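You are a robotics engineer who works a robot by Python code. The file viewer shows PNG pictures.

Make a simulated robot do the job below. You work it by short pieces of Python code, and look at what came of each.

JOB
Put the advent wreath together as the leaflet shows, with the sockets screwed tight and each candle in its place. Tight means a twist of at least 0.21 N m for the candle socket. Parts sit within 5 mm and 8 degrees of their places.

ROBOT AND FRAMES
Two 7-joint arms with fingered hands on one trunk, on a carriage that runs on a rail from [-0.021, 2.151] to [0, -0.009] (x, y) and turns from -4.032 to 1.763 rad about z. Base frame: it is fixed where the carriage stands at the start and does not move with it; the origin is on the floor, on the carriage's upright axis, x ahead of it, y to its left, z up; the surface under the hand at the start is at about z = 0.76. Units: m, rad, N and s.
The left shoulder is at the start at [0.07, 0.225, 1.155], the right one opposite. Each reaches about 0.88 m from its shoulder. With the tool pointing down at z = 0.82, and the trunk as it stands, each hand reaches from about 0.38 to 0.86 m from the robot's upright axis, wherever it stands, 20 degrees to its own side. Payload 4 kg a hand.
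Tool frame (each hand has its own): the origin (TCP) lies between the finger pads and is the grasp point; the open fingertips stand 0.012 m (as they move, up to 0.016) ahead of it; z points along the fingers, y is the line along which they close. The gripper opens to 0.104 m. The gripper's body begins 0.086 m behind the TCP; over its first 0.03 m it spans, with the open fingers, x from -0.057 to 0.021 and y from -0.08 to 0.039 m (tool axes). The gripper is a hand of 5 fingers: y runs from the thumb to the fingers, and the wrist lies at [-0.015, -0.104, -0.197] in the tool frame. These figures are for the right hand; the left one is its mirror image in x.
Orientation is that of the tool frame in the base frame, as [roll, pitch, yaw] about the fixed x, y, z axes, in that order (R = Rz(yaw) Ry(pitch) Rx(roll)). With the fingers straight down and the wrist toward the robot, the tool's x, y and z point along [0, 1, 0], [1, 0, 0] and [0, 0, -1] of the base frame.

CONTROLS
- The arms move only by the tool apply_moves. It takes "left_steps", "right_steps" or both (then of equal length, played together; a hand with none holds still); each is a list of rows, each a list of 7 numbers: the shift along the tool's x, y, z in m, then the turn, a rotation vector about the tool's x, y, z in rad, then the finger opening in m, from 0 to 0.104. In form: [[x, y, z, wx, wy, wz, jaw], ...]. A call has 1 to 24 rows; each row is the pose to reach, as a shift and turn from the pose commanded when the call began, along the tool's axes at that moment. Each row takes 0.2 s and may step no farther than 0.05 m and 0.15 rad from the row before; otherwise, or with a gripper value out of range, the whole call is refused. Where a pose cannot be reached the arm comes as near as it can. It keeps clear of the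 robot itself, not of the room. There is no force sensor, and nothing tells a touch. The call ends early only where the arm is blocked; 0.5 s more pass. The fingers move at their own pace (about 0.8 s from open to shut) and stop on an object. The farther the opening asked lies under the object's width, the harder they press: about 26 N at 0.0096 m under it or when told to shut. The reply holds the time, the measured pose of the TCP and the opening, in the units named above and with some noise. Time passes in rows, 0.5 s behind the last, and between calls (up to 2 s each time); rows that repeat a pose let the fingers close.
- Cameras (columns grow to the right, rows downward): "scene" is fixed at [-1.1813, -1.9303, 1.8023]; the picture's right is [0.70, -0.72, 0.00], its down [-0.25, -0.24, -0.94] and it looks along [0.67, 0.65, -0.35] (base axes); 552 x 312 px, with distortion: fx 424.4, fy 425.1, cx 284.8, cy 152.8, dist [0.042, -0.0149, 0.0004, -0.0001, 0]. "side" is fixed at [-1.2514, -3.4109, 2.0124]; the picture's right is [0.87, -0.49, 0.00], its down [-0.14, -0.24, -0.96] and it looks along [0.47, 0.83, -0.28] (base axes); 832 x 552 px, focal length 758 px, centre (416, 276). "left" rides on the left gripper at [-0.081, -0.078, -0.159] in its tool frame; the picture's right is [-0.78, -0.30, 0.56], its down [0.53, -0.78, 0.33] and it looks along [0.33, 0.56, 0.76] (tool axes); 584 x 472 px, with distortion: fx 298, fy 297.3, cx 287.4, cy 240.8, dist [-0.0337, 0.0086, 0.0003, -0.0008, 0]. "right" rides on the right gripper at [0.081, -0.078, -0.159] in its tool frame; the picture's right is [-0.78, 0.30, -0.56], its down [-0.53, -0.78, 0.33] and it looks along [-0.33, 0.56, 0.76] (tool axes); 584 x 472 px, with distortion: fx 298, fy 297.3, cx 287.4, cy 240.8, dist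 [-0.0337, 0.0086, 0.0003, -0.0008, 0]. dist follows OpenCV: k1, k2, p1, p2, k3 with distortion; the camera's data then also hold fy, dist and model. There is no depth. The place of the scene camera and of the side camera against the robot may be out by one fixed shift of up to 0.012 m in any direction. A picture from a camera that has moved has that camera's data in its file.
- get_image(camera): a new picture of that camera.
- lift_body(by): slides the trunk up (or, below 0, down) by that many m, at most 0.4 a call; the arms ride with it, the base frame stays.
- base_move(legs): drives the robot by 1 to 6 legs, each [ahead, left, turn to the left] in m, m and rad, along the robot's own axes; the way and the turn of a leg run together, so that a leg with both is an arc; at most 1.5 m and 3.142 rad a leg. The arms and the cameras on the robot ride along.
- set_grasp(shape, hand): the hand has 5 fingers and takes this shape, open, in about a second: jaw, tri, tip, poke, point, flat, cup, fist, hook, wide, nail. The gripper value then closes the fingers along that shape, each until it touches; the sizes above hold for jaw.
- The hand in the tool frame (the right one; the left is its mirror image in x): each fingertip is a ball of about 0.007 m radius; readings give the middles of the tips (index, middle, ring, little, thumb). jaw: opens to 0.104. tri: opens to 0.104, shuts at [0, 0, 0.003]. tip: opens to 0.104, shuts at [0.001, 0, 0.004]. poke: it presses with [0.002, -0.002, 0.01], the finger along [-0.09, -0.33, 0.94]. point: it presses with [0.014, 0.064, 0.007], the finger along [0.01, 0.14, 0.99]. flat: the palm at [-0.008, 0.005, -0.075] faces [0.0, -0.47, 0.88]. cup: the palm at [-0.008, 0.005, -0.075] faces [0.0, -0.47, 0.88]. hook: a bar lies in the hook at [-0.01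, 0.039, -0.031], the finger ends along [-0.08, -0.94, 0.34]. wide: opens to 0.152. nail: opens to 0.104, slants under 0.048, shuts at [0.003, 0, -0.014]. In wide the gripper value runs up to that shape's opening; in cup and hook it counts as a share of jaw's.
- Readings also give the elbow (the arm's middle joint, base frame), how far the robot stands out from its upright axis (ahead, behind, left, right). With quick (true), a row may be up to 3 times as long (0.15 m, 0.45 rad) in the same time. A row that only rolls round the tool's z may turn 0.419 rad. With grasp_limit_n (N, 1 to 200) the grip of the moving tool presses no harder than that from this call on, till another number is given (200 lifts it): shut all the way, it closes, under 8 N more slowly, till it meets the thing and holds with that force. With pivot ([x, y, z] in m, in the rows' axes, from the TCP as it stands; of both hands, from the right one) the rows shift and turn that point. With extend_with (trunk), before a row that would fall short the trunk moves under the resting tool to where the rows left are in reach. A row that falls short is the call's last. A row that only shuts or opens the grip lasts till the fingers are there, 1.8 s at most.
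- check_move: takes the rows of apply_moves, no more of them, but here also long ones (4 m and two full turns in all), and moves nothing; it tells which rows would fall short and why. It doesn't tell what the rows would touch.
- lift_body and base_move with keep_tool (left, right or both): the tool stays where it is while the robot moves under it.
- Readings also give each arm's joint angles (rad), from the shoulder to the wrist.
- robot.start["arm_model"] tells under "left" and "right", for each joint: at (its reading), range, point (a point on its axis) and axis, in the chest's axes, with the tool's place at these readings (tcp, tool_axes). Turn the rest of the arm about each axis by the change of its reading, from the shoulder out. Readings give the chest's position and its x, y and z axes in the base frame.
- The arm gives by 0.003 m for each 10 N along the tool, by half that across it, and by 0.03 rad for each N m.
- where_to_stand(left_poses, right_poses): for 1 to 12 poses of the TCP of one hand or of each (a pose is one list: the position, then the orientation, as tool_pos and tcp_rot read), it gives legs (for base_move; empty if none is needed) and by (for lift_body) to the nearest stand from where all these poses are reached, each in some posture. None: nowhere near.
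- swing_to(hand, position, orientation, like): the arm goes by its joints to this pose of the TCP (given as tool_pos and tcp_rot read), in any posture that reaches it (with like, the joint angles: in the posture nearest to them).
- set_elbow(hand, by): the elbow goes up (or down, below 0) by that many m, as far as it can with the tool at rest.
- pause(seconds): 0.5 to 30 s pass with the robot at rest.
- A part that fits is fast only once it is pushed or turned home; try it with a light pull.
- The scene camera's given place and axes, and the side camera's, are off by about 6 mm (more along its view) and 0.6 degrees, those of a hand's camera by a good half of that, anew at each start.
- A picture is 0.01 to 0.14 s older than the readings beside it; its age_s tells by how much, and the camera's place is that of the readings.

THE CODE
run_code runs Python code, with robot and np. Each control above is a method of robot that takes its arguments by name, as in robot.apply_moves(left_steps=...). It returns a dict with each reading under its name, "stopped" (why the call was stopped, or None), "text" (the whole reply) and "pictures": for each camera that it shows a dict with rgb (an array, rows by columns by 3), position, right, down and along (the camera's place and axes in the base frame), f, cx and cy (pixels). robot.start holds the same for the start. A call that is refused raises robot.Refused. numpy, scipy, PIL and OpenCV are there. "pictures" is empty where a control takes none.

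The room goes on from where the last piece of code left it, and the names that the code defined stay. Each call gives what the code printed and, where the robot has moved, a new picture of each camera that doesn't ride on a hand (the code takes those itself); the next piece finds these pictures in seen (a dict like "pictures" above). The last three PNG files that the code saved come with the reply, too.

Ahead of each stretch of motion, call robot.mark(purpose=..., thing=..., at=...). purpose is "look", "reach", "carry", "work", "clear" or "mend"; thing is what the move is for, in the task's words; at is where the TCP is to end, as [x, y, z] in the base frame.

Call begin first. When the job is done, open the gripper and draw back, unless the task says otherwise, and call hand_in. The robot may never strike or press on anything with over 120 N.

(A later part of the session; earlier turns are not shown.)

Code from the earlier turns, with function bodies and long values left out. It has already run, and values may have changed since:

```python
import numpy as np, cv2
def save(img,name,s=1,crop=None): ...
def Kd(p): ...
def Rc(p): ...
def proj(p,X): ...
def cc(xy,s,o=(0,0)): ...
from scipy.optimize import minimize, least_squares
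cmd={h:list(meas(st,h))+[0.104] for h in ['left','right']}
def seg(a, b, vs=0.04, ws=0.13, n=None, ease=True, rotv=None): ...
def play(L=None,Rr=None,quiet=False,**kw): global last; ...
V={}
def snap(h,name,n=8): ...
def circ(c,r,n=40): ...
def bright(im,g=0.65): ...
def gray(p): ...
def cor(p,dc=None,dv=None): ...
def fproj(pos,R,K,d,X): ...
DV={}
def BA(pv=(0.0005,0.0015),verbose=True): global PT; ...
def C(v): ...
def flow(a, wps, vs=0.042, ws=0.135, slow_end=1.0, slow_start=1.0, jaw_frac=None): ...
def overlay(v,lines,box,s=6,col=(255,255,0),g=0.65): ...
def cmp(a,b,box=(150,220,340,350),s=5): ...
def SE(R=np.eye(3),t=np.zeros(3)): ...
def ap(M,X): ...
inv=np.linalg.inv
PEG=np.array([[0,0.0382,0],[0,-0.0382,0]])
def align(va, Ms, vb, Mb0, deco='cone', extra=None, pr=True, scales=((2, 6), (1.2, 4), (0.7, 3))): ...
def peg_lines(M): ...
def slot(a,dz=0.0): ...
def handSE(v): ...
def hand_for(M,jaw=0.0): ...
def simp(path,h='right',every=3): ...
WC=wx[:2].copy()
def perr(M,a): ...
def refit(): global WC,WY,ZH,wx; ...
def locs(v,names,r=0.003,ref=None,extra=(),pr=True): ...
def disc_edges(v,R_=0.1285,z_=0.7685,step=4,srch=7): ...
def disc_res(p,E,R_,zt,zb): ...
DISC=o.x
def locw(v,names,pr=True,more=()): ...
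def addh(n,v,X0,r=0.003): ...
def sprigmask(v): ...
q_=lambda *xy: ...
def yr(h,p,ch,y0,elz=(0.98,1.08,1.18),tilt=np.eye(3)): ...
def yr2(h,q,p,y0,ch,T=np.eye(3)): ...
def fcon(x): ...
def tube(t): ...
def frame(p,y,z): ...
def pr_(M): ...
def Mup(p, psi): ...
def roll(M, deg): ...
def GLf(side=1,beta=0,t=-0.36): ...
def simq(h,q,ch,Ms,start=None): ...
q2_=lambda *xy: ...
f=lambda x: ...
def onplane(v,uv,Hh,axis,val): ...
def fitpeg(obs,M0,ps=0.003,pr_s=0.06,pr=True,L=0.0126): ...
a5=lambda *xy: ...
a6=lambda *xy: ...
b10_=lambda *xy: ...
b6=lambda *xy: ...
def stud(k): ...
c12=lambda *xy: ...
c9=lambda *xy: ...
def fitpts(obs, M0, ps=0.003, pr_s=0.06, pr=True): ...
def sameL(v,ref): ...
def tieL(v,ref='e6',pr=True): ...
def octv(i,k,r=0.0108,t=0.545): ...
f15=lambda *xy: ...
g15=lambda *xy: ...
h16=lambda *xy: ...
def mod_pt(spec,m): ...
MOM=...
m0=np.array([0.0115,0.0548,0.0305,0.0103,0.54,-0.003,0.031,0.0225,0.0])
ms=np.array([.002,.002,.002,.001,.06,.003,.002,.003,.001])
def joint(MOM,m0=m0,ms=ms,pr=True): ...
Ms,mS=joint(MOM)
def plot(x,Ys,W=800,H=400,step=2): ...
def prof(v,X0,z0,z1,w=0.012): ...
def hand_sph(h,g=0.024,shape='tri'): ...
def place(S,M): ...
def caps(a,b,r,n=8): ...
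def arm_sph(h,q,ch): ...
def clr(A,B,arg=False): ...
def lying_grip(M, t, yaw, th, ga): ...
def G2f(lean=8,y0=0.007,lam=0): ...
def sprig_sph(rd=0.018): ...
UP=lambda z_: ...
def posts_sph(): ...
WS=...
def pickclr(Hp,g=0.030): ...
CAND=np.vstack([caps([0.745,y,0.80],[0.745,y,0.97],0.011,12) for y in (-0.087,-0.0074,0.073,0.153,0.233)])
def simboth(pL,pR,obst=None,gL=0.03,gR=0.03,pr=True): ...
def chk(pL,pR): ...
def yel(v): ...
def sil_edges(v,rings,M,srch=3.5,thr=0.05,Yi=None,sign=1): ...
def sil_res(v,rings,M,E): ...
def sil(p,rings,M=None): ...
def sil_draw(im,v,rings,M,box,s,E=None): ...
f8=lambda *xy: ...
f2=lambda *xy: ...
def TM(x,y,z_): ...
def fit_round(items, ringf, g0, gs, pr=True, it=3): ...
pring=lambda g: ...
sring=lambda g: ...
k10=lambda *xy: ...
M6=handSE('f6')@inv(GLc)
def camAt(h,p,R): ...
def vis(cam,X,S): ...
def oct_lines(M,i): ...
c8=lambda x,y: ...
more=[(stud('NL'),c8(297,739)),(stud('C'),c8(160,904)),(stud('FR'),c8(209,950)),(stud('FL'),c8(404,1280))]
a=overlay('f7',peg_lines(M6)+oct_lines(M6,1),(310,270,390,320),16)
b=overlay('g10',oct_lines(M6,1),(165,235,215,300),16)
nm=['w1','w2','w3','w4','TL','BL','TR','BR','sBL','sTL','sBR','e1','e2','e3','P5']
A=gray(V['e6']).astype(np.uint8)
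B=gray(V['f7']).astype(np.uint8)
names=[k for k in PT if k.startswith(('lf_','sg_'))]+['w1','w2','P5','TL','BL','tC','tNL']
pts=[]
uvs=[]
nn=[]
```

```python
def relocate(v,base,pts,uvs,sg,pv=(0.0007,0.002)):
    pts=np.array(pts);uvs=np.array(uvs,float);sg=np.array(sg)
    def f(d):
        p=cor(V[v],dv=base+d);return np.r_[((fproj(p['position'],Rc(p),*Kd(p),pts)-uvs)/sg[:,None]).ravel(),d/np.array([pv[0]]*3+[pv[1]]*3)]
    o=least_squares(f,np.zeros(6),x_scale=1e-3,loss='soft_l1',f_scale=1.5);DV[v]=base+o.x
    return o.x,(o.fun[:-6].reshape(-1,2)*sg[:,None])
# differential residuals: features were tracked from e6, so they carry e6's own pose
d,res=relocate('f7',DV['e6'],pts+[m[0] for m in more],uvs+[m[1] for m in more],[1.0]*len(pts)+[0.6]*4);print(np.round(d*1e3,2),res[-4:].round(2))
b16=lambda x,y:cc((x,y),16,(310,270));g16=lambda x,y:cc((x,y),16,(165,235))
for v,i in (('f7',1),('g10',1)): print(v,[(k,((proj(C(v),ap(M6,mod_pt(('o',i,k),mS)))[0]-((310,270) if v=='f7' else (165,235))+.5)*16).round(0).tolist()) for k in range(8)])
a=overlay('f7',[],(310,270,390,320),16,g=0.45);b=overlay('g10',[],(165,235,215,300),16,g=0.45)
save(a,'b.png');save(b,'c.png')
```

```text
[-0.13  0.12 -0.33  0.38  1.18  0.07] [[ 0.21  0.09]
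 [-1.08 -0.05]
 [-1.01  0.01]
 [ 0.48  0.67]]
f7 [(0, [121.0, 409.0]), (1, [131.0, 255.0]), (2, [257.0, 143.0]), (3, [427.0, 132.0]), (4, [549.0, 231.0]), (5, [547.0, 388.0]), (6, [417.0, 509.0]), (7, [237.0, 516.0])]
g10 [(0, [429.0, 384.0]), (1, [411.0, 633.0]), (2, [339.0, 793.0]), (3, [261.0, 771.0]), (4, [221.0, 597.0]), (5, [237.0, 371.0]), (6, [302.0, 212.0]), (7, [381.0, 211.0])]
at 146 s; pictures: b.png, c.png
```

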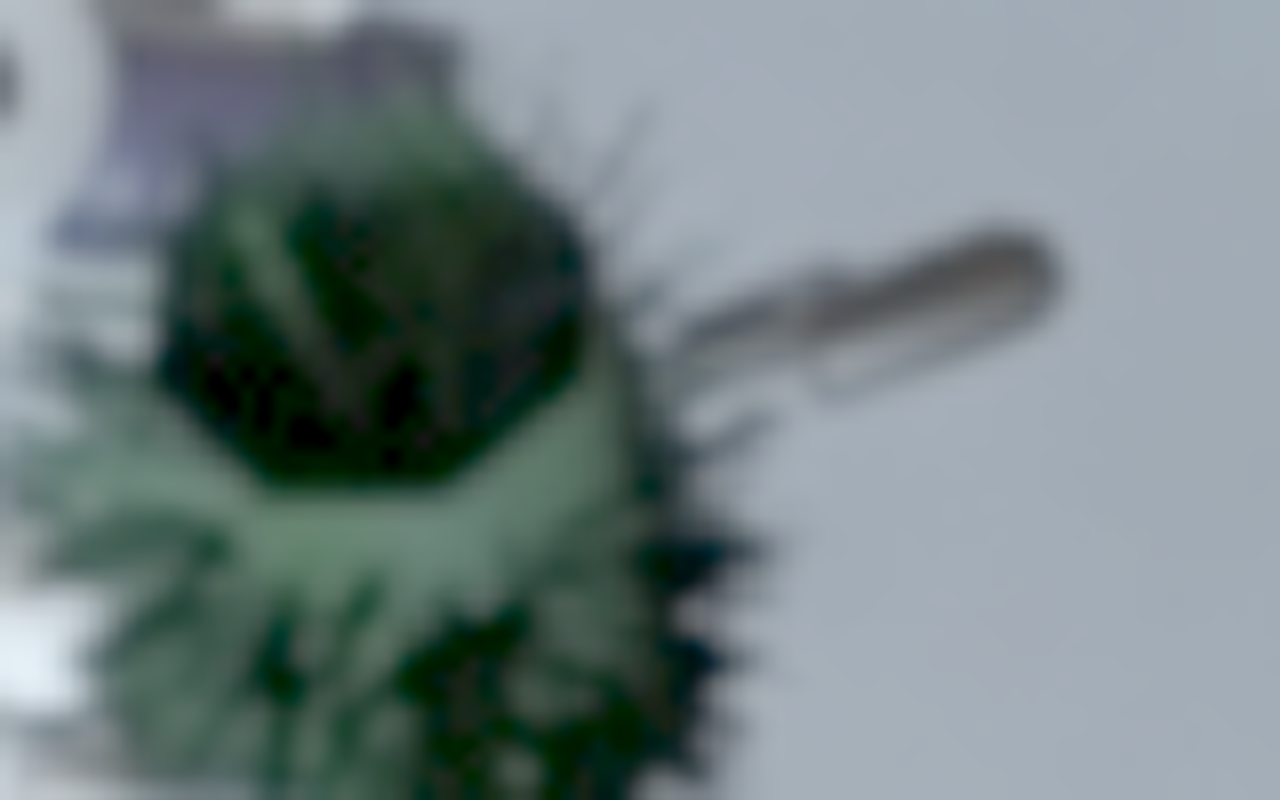

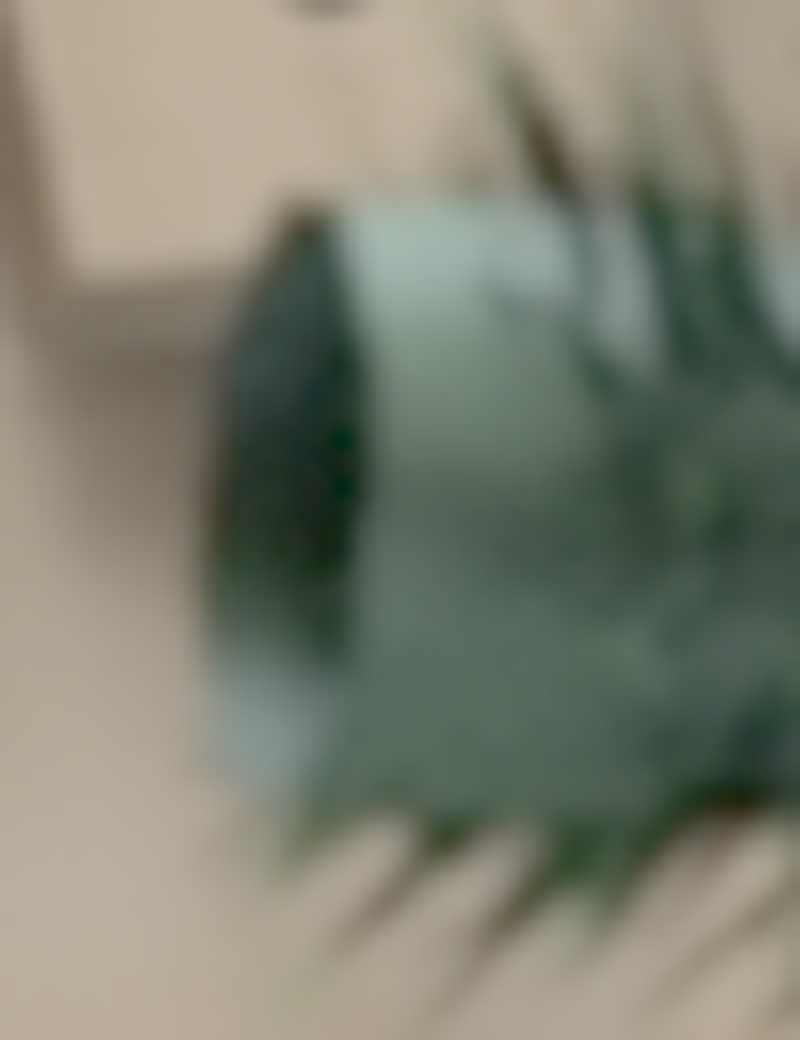

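```python
O=lambda i,k:mod_pt(('o',i,k),mS);Pg=lambda i,t:PEG[i]+[0,0,0.0126*t]
obs=[('f7',b16(*u),O(1,k),0.7) for k,u in ((7,(268,488)),(6,(448,486)),(5,(580,370)),(4,(585,235)),(0,(160,378)),(1,(168,245)))]
obs+=[('f7',b16(1052,265),Pg(1,0),0.6),('f7',b16(812,355),Pg(1,1),0.7),('f7',b16(685,358),Pg(0,1),0.8),('f7',b16(850,290),Pg(0,0),0.8)]
obs+=[('g10',g16(*u),O(1,k),0.9) for k,u in ((0,(372,400)),(1,(356,660)),(7,(335,205)),(6,(285,205)),(5,(225,375)),(4,(203,600)))]
obsA=obs
M7=fitpts(obs,M6)
INH=inv(handSE('g10'))@M7
print(np.round(inv(INH),4));print(np.round(G2f(5,0.007),4))
print('tips in sprig frame',np.round(ap(inv(INH),V['g10']['tips'][[0,1,4]]),4))
a=overlay('f7',peg_lines(M7)+oct_lines(M7,1),(310,270,390,320),16);b=overlay('g10',oct_lines(M7,1),(165,235,215,300),16)
save(a,'b.png');save(b,'c.png')
assert np.allclose(SE(hand_for(M7)[1],hand_for(M7)[0]),handSE('g10'))
up=hand_for(slot(0,0.055));print(up[0],np.round(up[1],3),cmd['right'][0])
```

```text
fit d [ 1.2 -0.5 -1.4] [ 0.3  1.4 -1.2] res [ 0.2  0.8  0.3  0.8  0.4  0.5  0.3 -1.6 -0.5  0.7 -0.1 -1.3 -0.1  0.4 -0.8  0.8 -0.9  0.1  0.8 -0.2  0.8  0.   0.3 -0.9  0.6  1.4 -0.9  1.1 -1.   0.1 -1.
  0. ] peg sd [0.54 0.33 0.59 0.32 0.33 0.19]
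[[ 0.0253 -0.9975 -0.0653 -0.0056]
 [-0.9997 -0.0251 -0.005   0.006 ]
 [ 0.0033  0.0654 -0.9979  0.0329]
 [ 0.      0.      0.      1.    ]]
[[ 0.     -0.9962 -0.0872 -0.0045]
 [-1.      0.      0.      0.007 ]
 [ 0.      0.0872 -0.9962  0.032 ]
 [ 0.      0.      0.      1.    ]]
tips in sprig frame [[-0.0279 -0.0026  0.0304]
 [-0.0278  0.0139  0.031 ]
 [ 0.0189  0.0078  0.028 ]]
[ 0.607  -0.4568  0.8689] [[ 0.262  0.963  0.064]
 [ 0.965 -0.261 -0.014]
 [ 0.003  0.065 -0.998]] [ 0.5475 -0.0542  0.9388]
at 146 s; pictures: b.png, c.png
```

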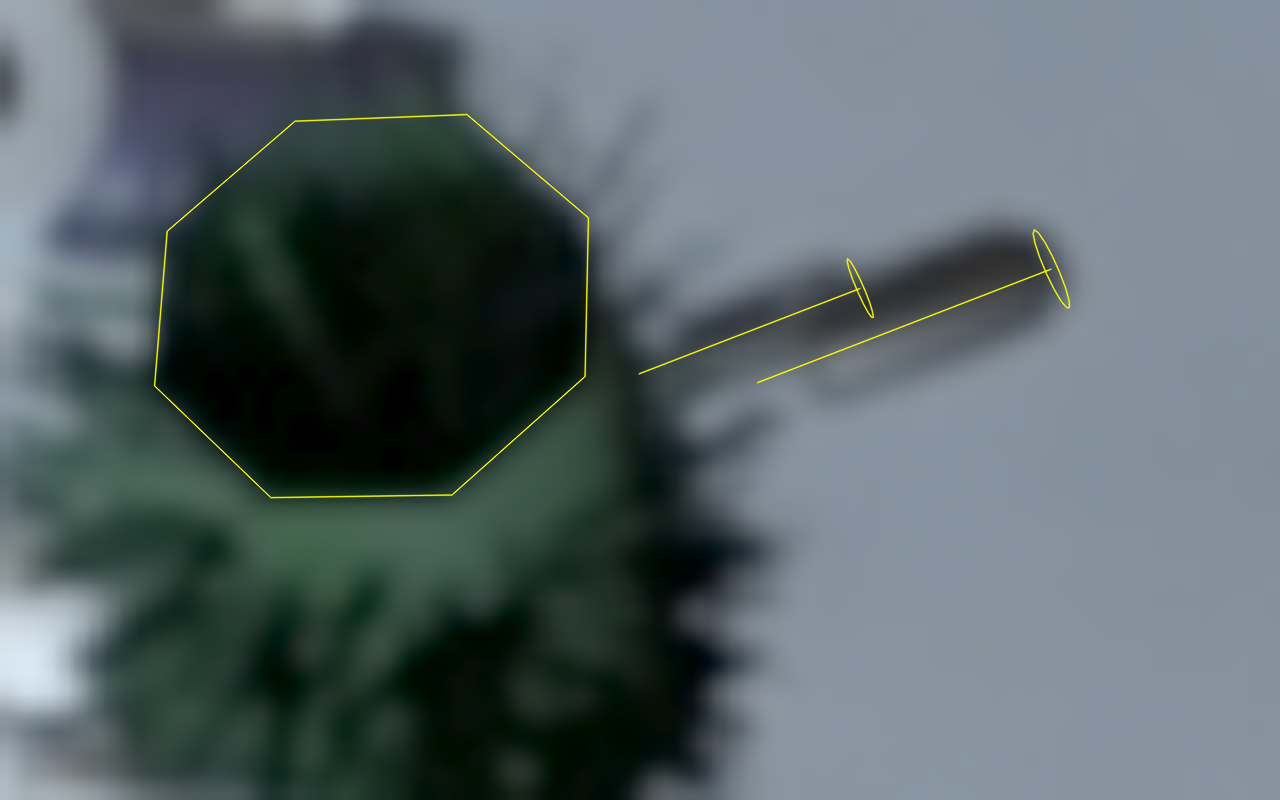

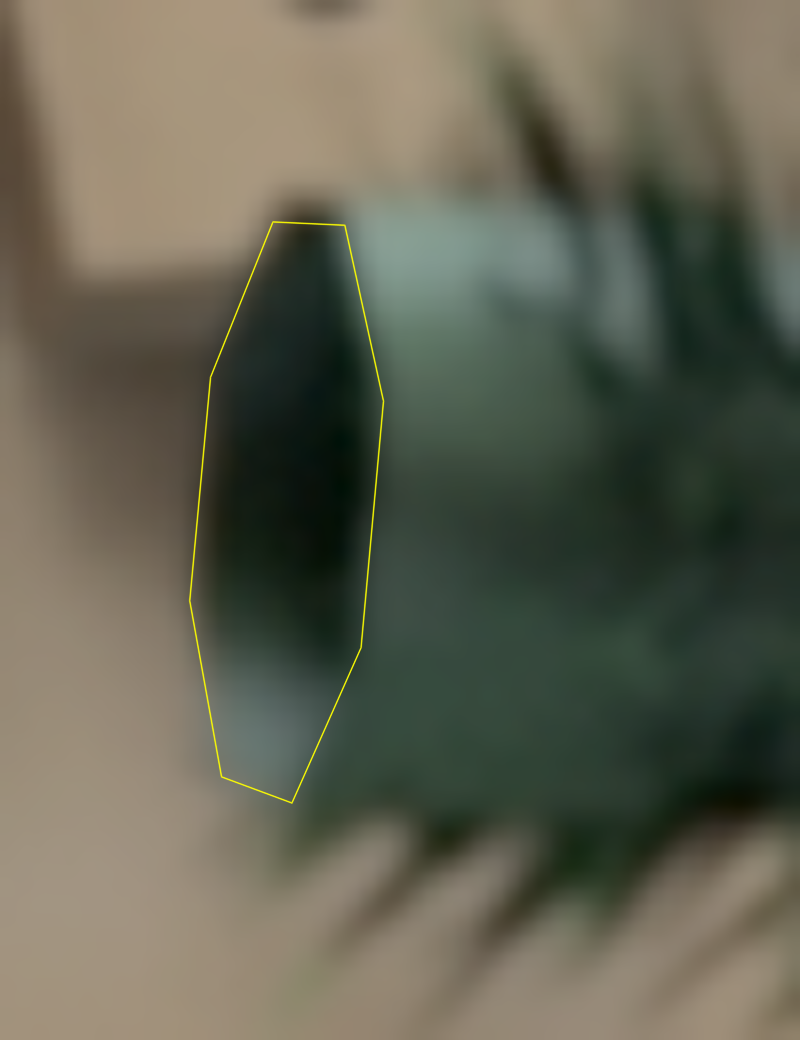

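```python
w1=hand_for(slot(0,0.115));w2=hand_for(slot(0,0.05));w3=hand_for(slot(0,0.008))
w1[0]=w1[0]+np.array([-0.008,0.02,0])
pR=flow(cmd['right'],[w1,w2],vs=0.045)+seg(w2,w3,n=3)
o=simboth(None,pR,np.vstack([WS,CAND]))
SP=sprig_sph(0.022)
print([round(clr(place(SP,SE(s[1],s[0])@INH),np.vstack([WS,CAND])),3) for s in pR])
print(np.round([s[0] for s in pR],3))
simp(pR);chk(None,pR)
```

```text
rows 15 arm-arm 0.068 (row 0) obst L 0.258 R 0.034 (row 14) ik err [0. 0.] marg [0.48 0.39] 
 qL [ 0.91  0.48 -1.51  2.03  0.35 -0.38 -0.75] qR [ 0.58  1.55 -1.27  1.6   0.52 -0.48  1.46] elbows [0.19 0.44 1.05] [ 0.25 -0.51  1.22]
[np.float64(0.148), np.float64(0.156), np.float64(0.144), np.float64(0.112), np.float64(0.085), np.float64(0.069), np.float64(0.063), np.float64(0.062), np.float64(0.055), np.float64(0.043), np.float64(0.025), np.float64(0.018), np.float64(0.013), np.float64(0.007), np.float64(0.007)]
[[ 0.55  -0.069  0.938]
 [ 0.555 -0.108  0.937]
 [ 0.561 -0.151  0.936]
 [ 0.566 -0.194  0.935]
 [ 0.572 -0.237  0.934]
 [ 0.578 -0.279  0.933]
 [ 0.584 -0.322  0.932]
 [ 0.589 -0.365  0.931]
 [ 0.595 -0.407  0.929]
 [ 0.601 -0.439  0.913]
 [ 0.605 -0.452  0.878]
 [ 0.607 -0.457  0.864]
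 [ 0.607 -0.457  0.852]
 [ 0.607 -0.457  0.834]
 [ 0.607 -0.457  0.822]]
0 [ 0.84  1.19 -1.09  2.1   0.97 -0.84  0.43] [ 0.33 -0.45  1.15] 0.0000 m 0.42
3 [ 0.72  1.48 -1.05  2.12  0.85 -0.72  0.76] [ 0.27 -0.5   1.21] 0.0000 m 0.39
6 [ 0.66  1.67 -1.09  2.02  0.77 -0.64  1.07] [ 0.23 -0.52  1.26] 0.0000 m 0.49
9 [ 0.64  1.71 -1.16  1.81  0.76 -0.61  1.26] [ 0.22 -0.52  1.26] 0.0000 m 0.70
12 [ 0.6   1.61 -1.24  1.66  0.62 -0.51  1.37] [ 0.24 -0.52  1.23] 0.0000 m 0.85
14 [ 0.58  1.55 -1.27  1.6   0.52 -0.48  1.46] [ 0.25 -0.51  1.22] 0.0000 m 0.91
at 146 s; pictures: scene, side
```

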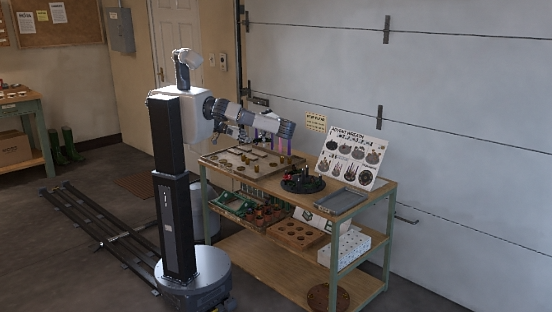

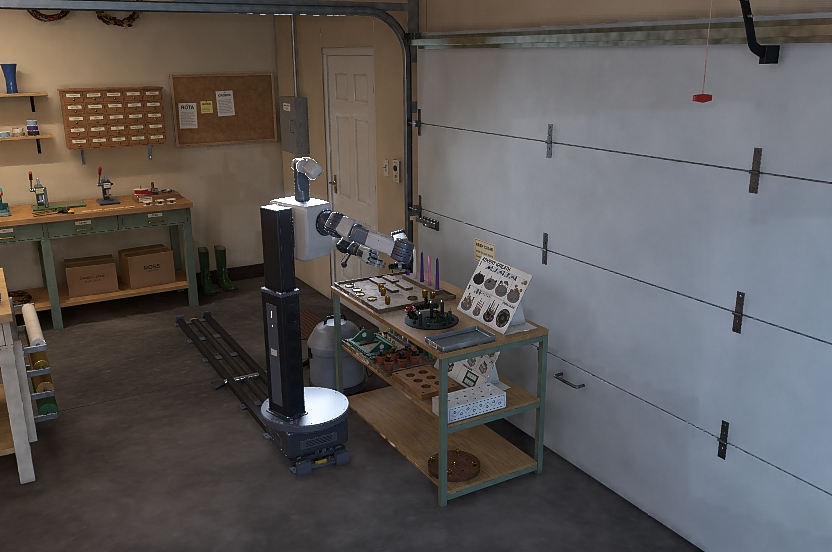

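```python
robot.mark(purpose='carry',thing='berry sprig to the back slot',at=w3[0].round(3).tolist())
r=play(Rr=pR)
snap('left','f8',12);snap('right','g11',12)
DV['f8']=DV['f7'].copy()
M8=handSE('g11')@INH;perr(M8,0)
print(cmp('g10','g11').shape)
a=overlay('f8',peg_lines(M8)+[circ(PT[b],0.003) for b in ('B1','B2')],(300,110,380,185),14);b=overlay('g11',peg_lines(M8)+oct_lines(M8,1)+[circ(PT[b],0.003) for b in ('B1','B2')]+[circ(stud(k),0.004) for k in ('C','NL','FL','FR','NR')]+[circ([*WC,0.766],0.1327,80)],(0,100,420,472),3)
save(a,'a.png');save(b,'b.png');save(cmp('g10','g11',(165,225,335,330),4),'c.png')
```

```text
right pos [ 0.6069 -0.4567  0.8224] err mm [-0.1  0.1  0.5] rot err [-0.001  0.     0.003] gap 0.0308 q [0.586, 1.548, -1.281, 1.606, 0.51, -0.476, 1.464]
[[0.6, -0.9, 7.6], [0.7, -0.9, 7.6]] [0.  0.1 0.1]
(1300, 1900, 3)
at 149 s; pictures: scene, side, a.png, b.png, c.png
```

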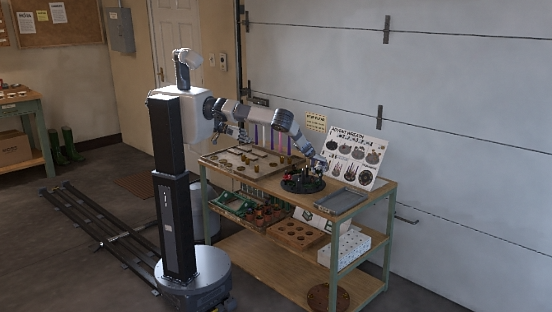

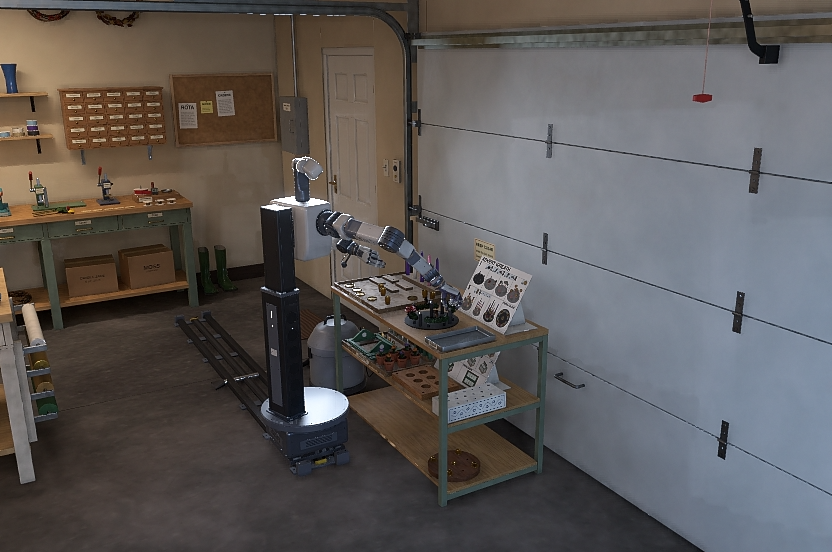

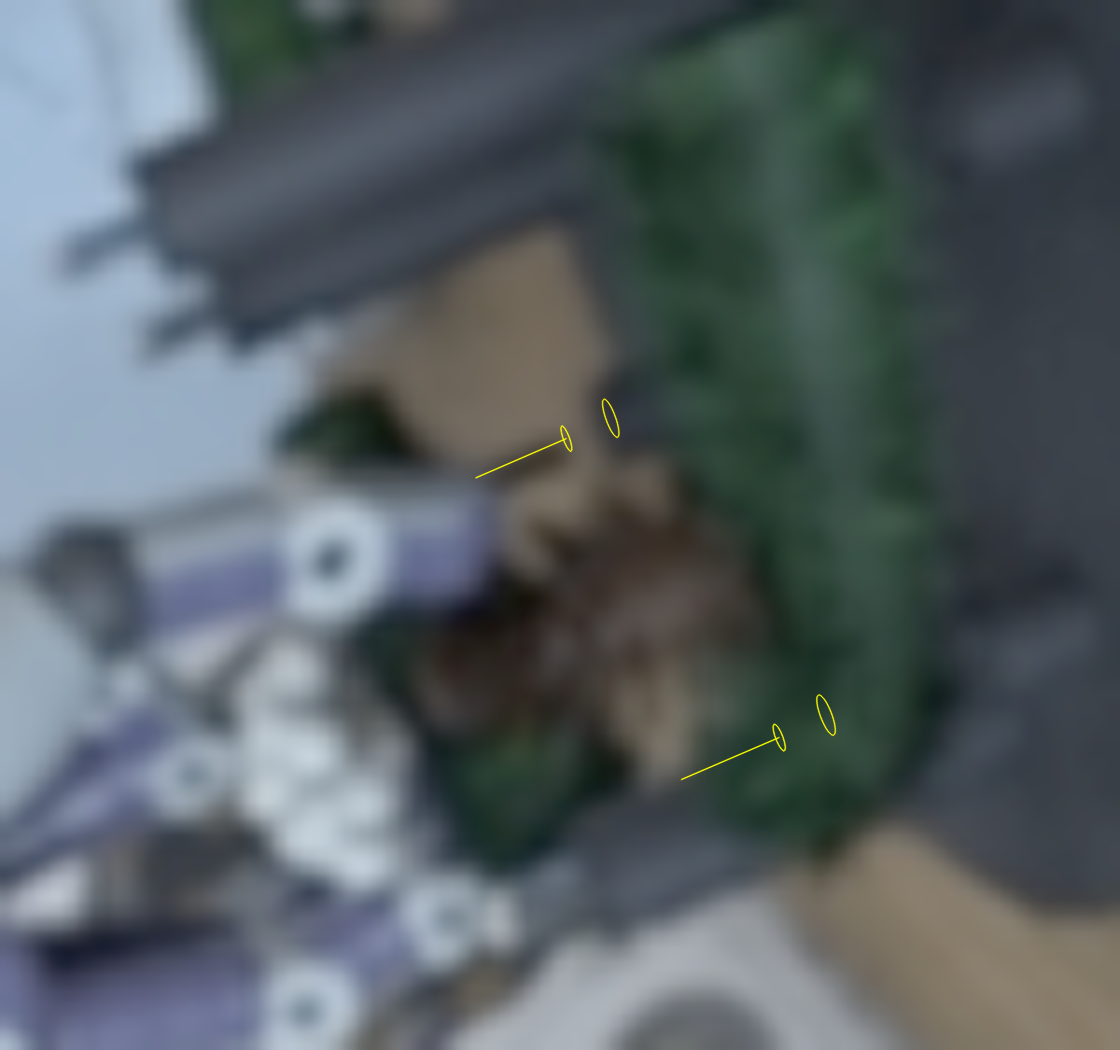

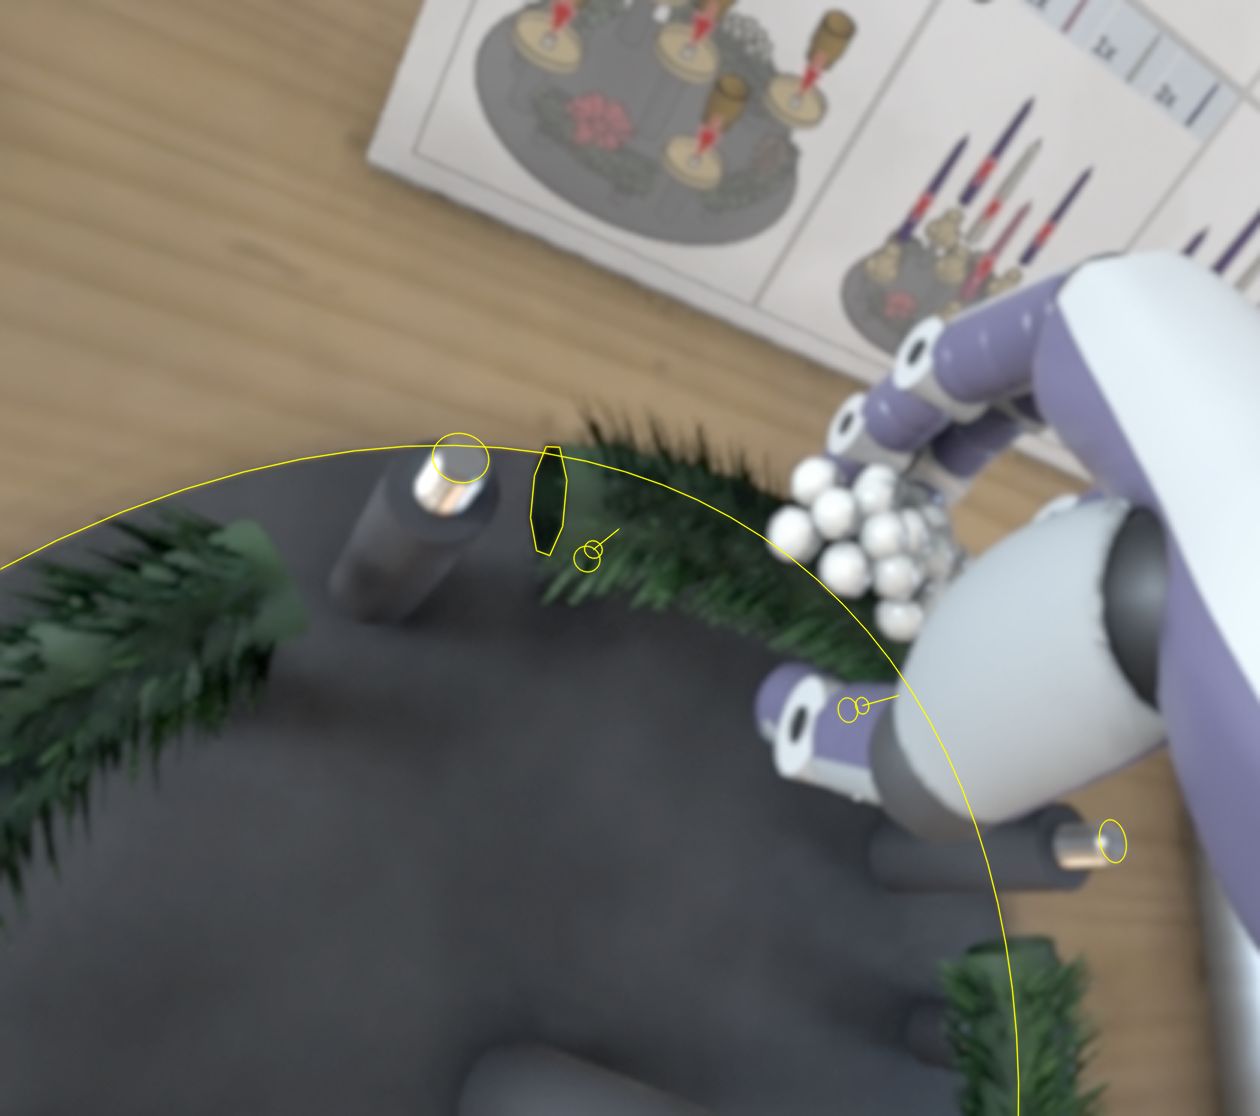

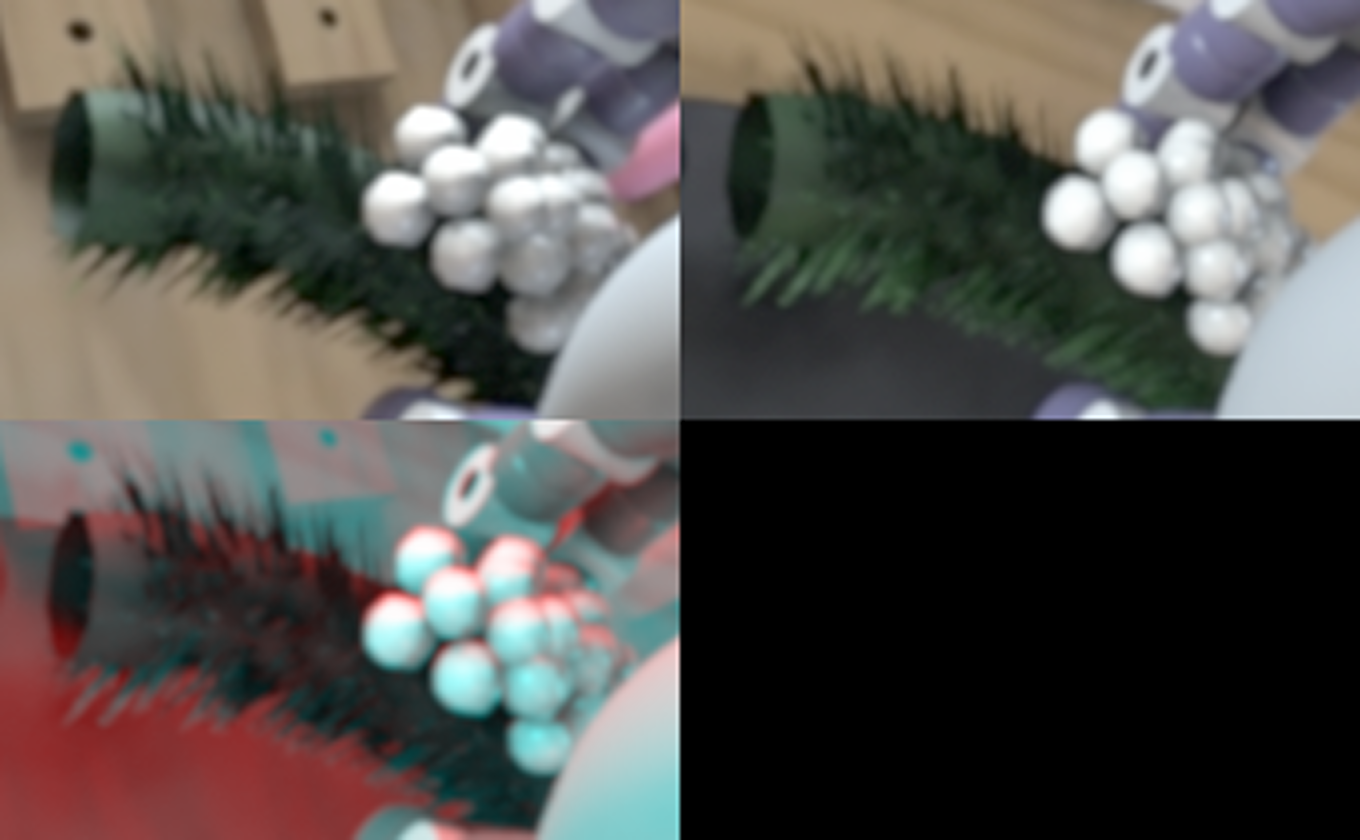

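```python
print(DISC)
locw('g11',[])
M8=handSE('g11')@INH;perr(M8,0)
M8b=align('g10',M7,'g11',M8,deco='berry');perr(M8b,0)
st=[circ(stud(k),0.004) for k in ('C','NL','FL','FR','NR')]+[circ(stud(k)-[0,0,0.013],0.008) for k in ('C','NL','FL','FR','NR')]
a=overlay('g11',st+oct_lines(M8b,1),(115,230,205,310),12);b=overlay('g11',st,(320,350,400,410),12)
save(a,'a.png');save(b,'b.png')
A,B=sameL('f8','f7');pts_=np.float32([[q] for q in [c8(297,739),c8(160,904),c8(209,950),(440,124),(500,95),(360,213),(346,177),(280,40),(430,260)]]);o,s,e=cv2.calcOpticalFlowPyrLK(A,B,pts_,None,winSize=(15,15),maxLevel=1);print((o-pts_)[:,0].round(2),e.ravel().round(1))
save(np.hstack([overlay(v,[],(320,125,360,160),22,g=0.5) for v in ('f7','f8')]),'c.png')
```

```text
[0.1327 0.766  0.766 ]
g11 dv [-0.34  0.   -0.54 -0.92 -0.84  0.17] res [] edge 15 0.31
[[1.2, -1.4, 7.7], [1.4, -1.4, 7.7]] [ 0.  -0.   0.1]
align g10 g11 n 4730 ncc 0.47 d mm [1.84 0.31 3.09] deg [ 1.85 -2.2  -0.08] peg sd mm [0.67 0.65 0.74 0.72 0.77 0.91]
[[4.4, -0.0, 12.0], [4.5, 0.0, 9.6]] [ 1.9 -2.2  0. ]
[[ 0.07  0.23]
 [ 0.35  0.09]
 [-0.05  0.08]
 [-0.08  0.  ]
 [-3.48 -1.08]
 [-0.01  0.32]
 [-0.29  0.62]
 [ 5.62 18.45]
 [ 0.51 -0.39]] [7.4 6.9 5.4 1.7 1.4 1.7 6.2 5.4 1.2]
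at 149 s; pictures: a.png, b.png, c.png
```

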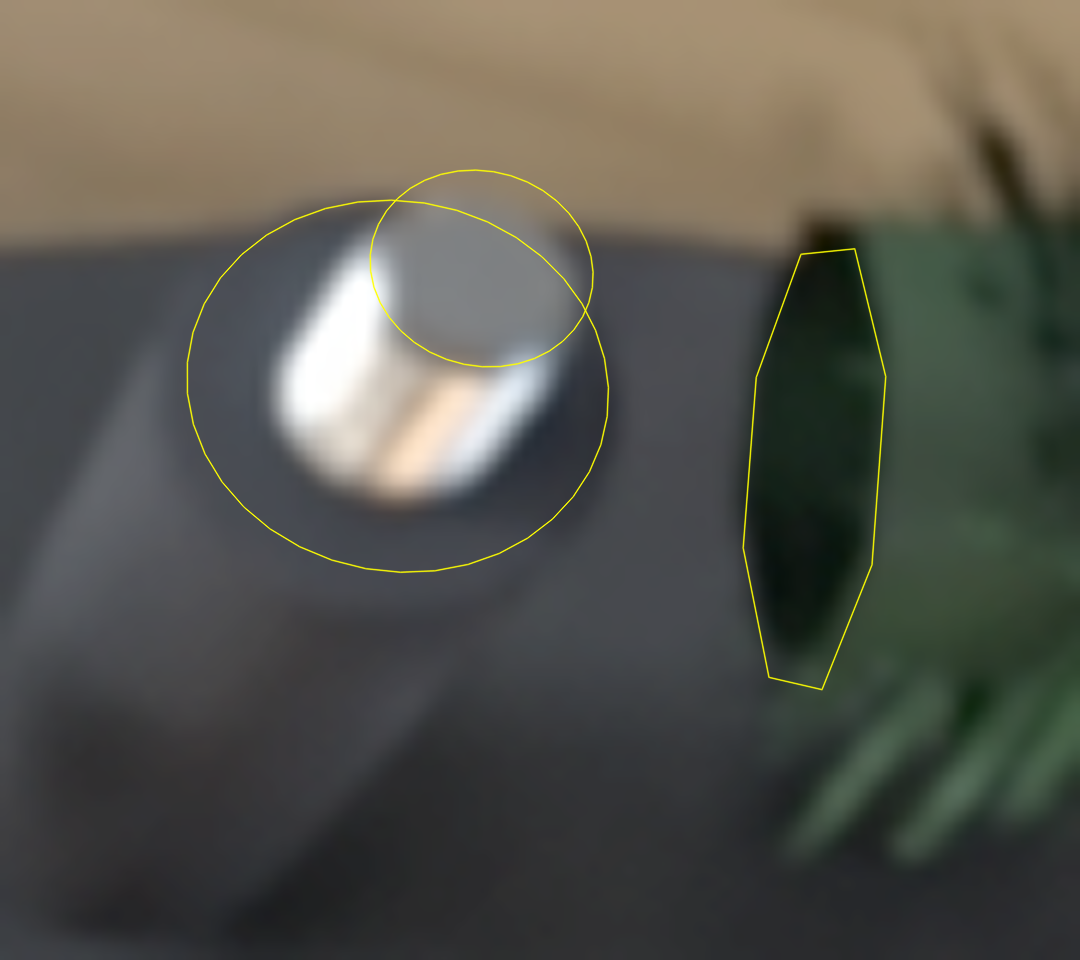

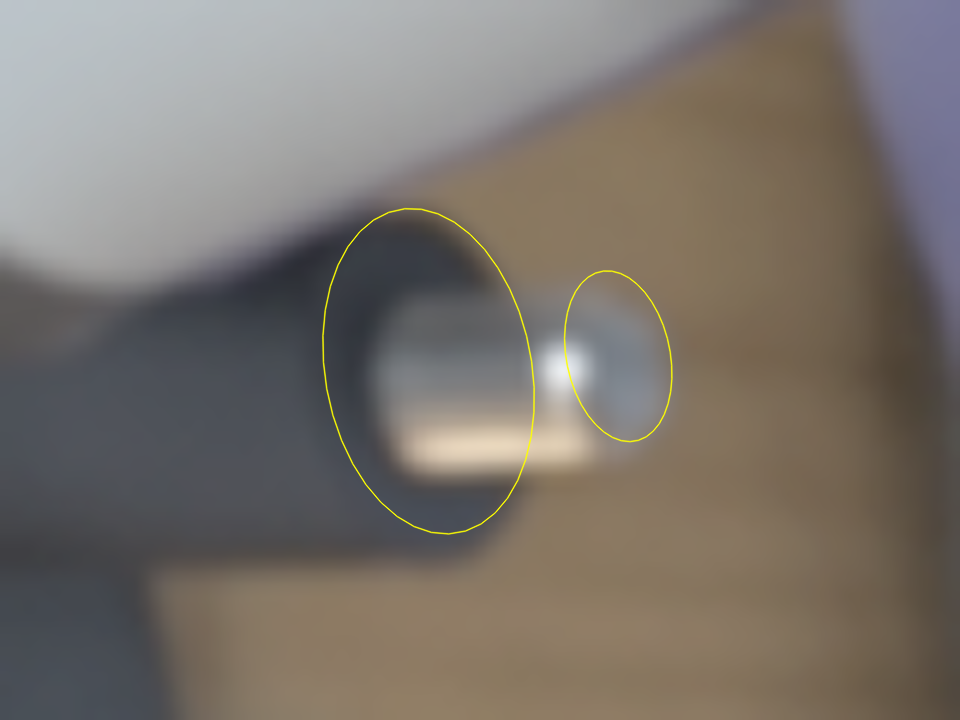

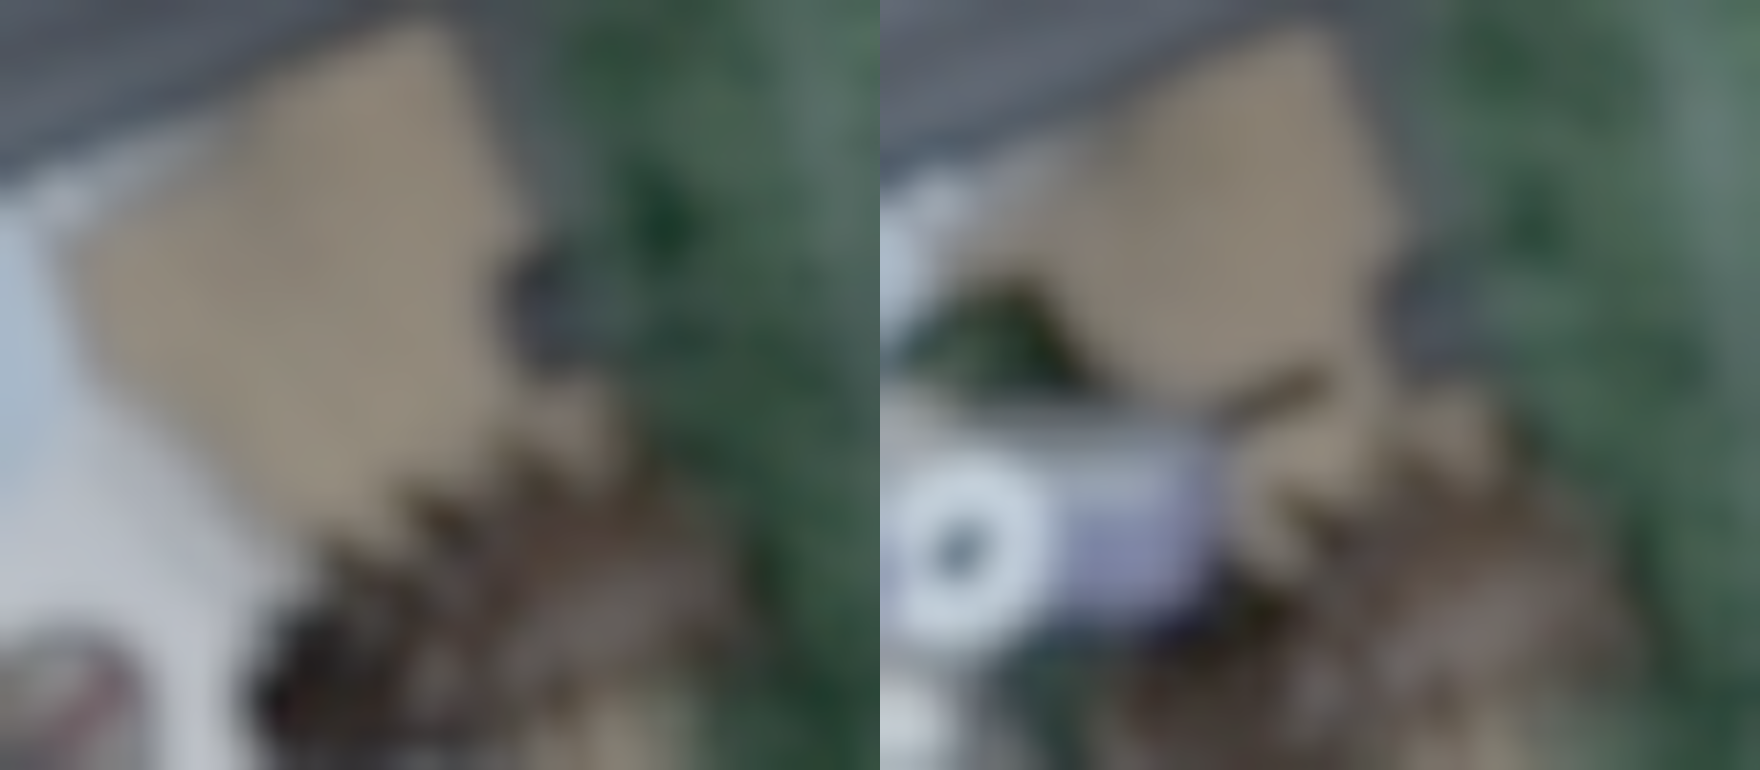

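```python
a12=lambda x,y:cc((x,y),12,(115,230));b12=lambda x,y:cc((x,y),12,(320,350))
E=disc_edges('g11',DISC[0],DISC[1]);print([round(np.degrees(e[0])) for e in E])
X=np.array([stud('FL'),stud('FR')]);U=np.array([a12(485,277),b12(618,371)])
def f(d):
    p=cor(V['g11'],dv=d);return np.r_[((fproj(p['position'],Rc(p),*Kd(p),X)-U)/0.4).ravel(),disc_res(p,E,*DISC)/0.8,d/np.array([0.0008]*3+[0.0025]*3)]
o=least_squares(f,np.zeros(6),x_scale=1e-3,loss='soft_l1',f_scale=1.5);DV['g11']=o.x;print(np.round(o.x*1e3,2),np.round(o.fun[:-6],1))
M8=handSE('g11')@INH;perr(M8,0)
# in-hand change from berry centres and end face
def berry_c(v,uv,r=8):
    g=V[v]['rgb'].astype(np.float32).mean(2);return g
save(np.hstack([overlay(v,[],(245,240,325,320),11,g=0.9) for v in ('g10','g11')]),'a.png')
save(np.hstack([overlay(v,oct_lines(handSE(v)@INH,1),(165,235,215,300),16,g=0.45) for v in ('g10','g11')]),'b.png')
print(V['g10']['tips'][[0,1,4]],V['g11']['tips'][[0,1,4]])
```

```text
[8, 12, 16, 24, 28, 32, 36, 40, 44, 48, 52, 284, 288, 332, 340]
[-0.53 -0.35 -0.19 -0.44 -0.76 -2.32] [-0.4 -0.5  0.4 -0.3 -4.6  0.2 -0.4  0.3 -0.1  0.2 -0.2  0.1 -0.3  0.  -0.5 -0.4  0.1 -1.2  1.7]
[[0.7, -1.6, 7.6], [0.9, -1.6, 7.4]] [ 0.1 -0.   0.2]
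[[ 0.008   0.0223  0.004 ]
 [-0.0085  0.0218  0.0033]
 [-0.0012 -0.0248  0.0033]] [[ 0.0086  0.0213  0.0038]
 [-0.0089  0.0224  0.0036]
 [-0.0012 -0.0248  0.0033]]
at 149 s; pictures: a.png, b.png
```

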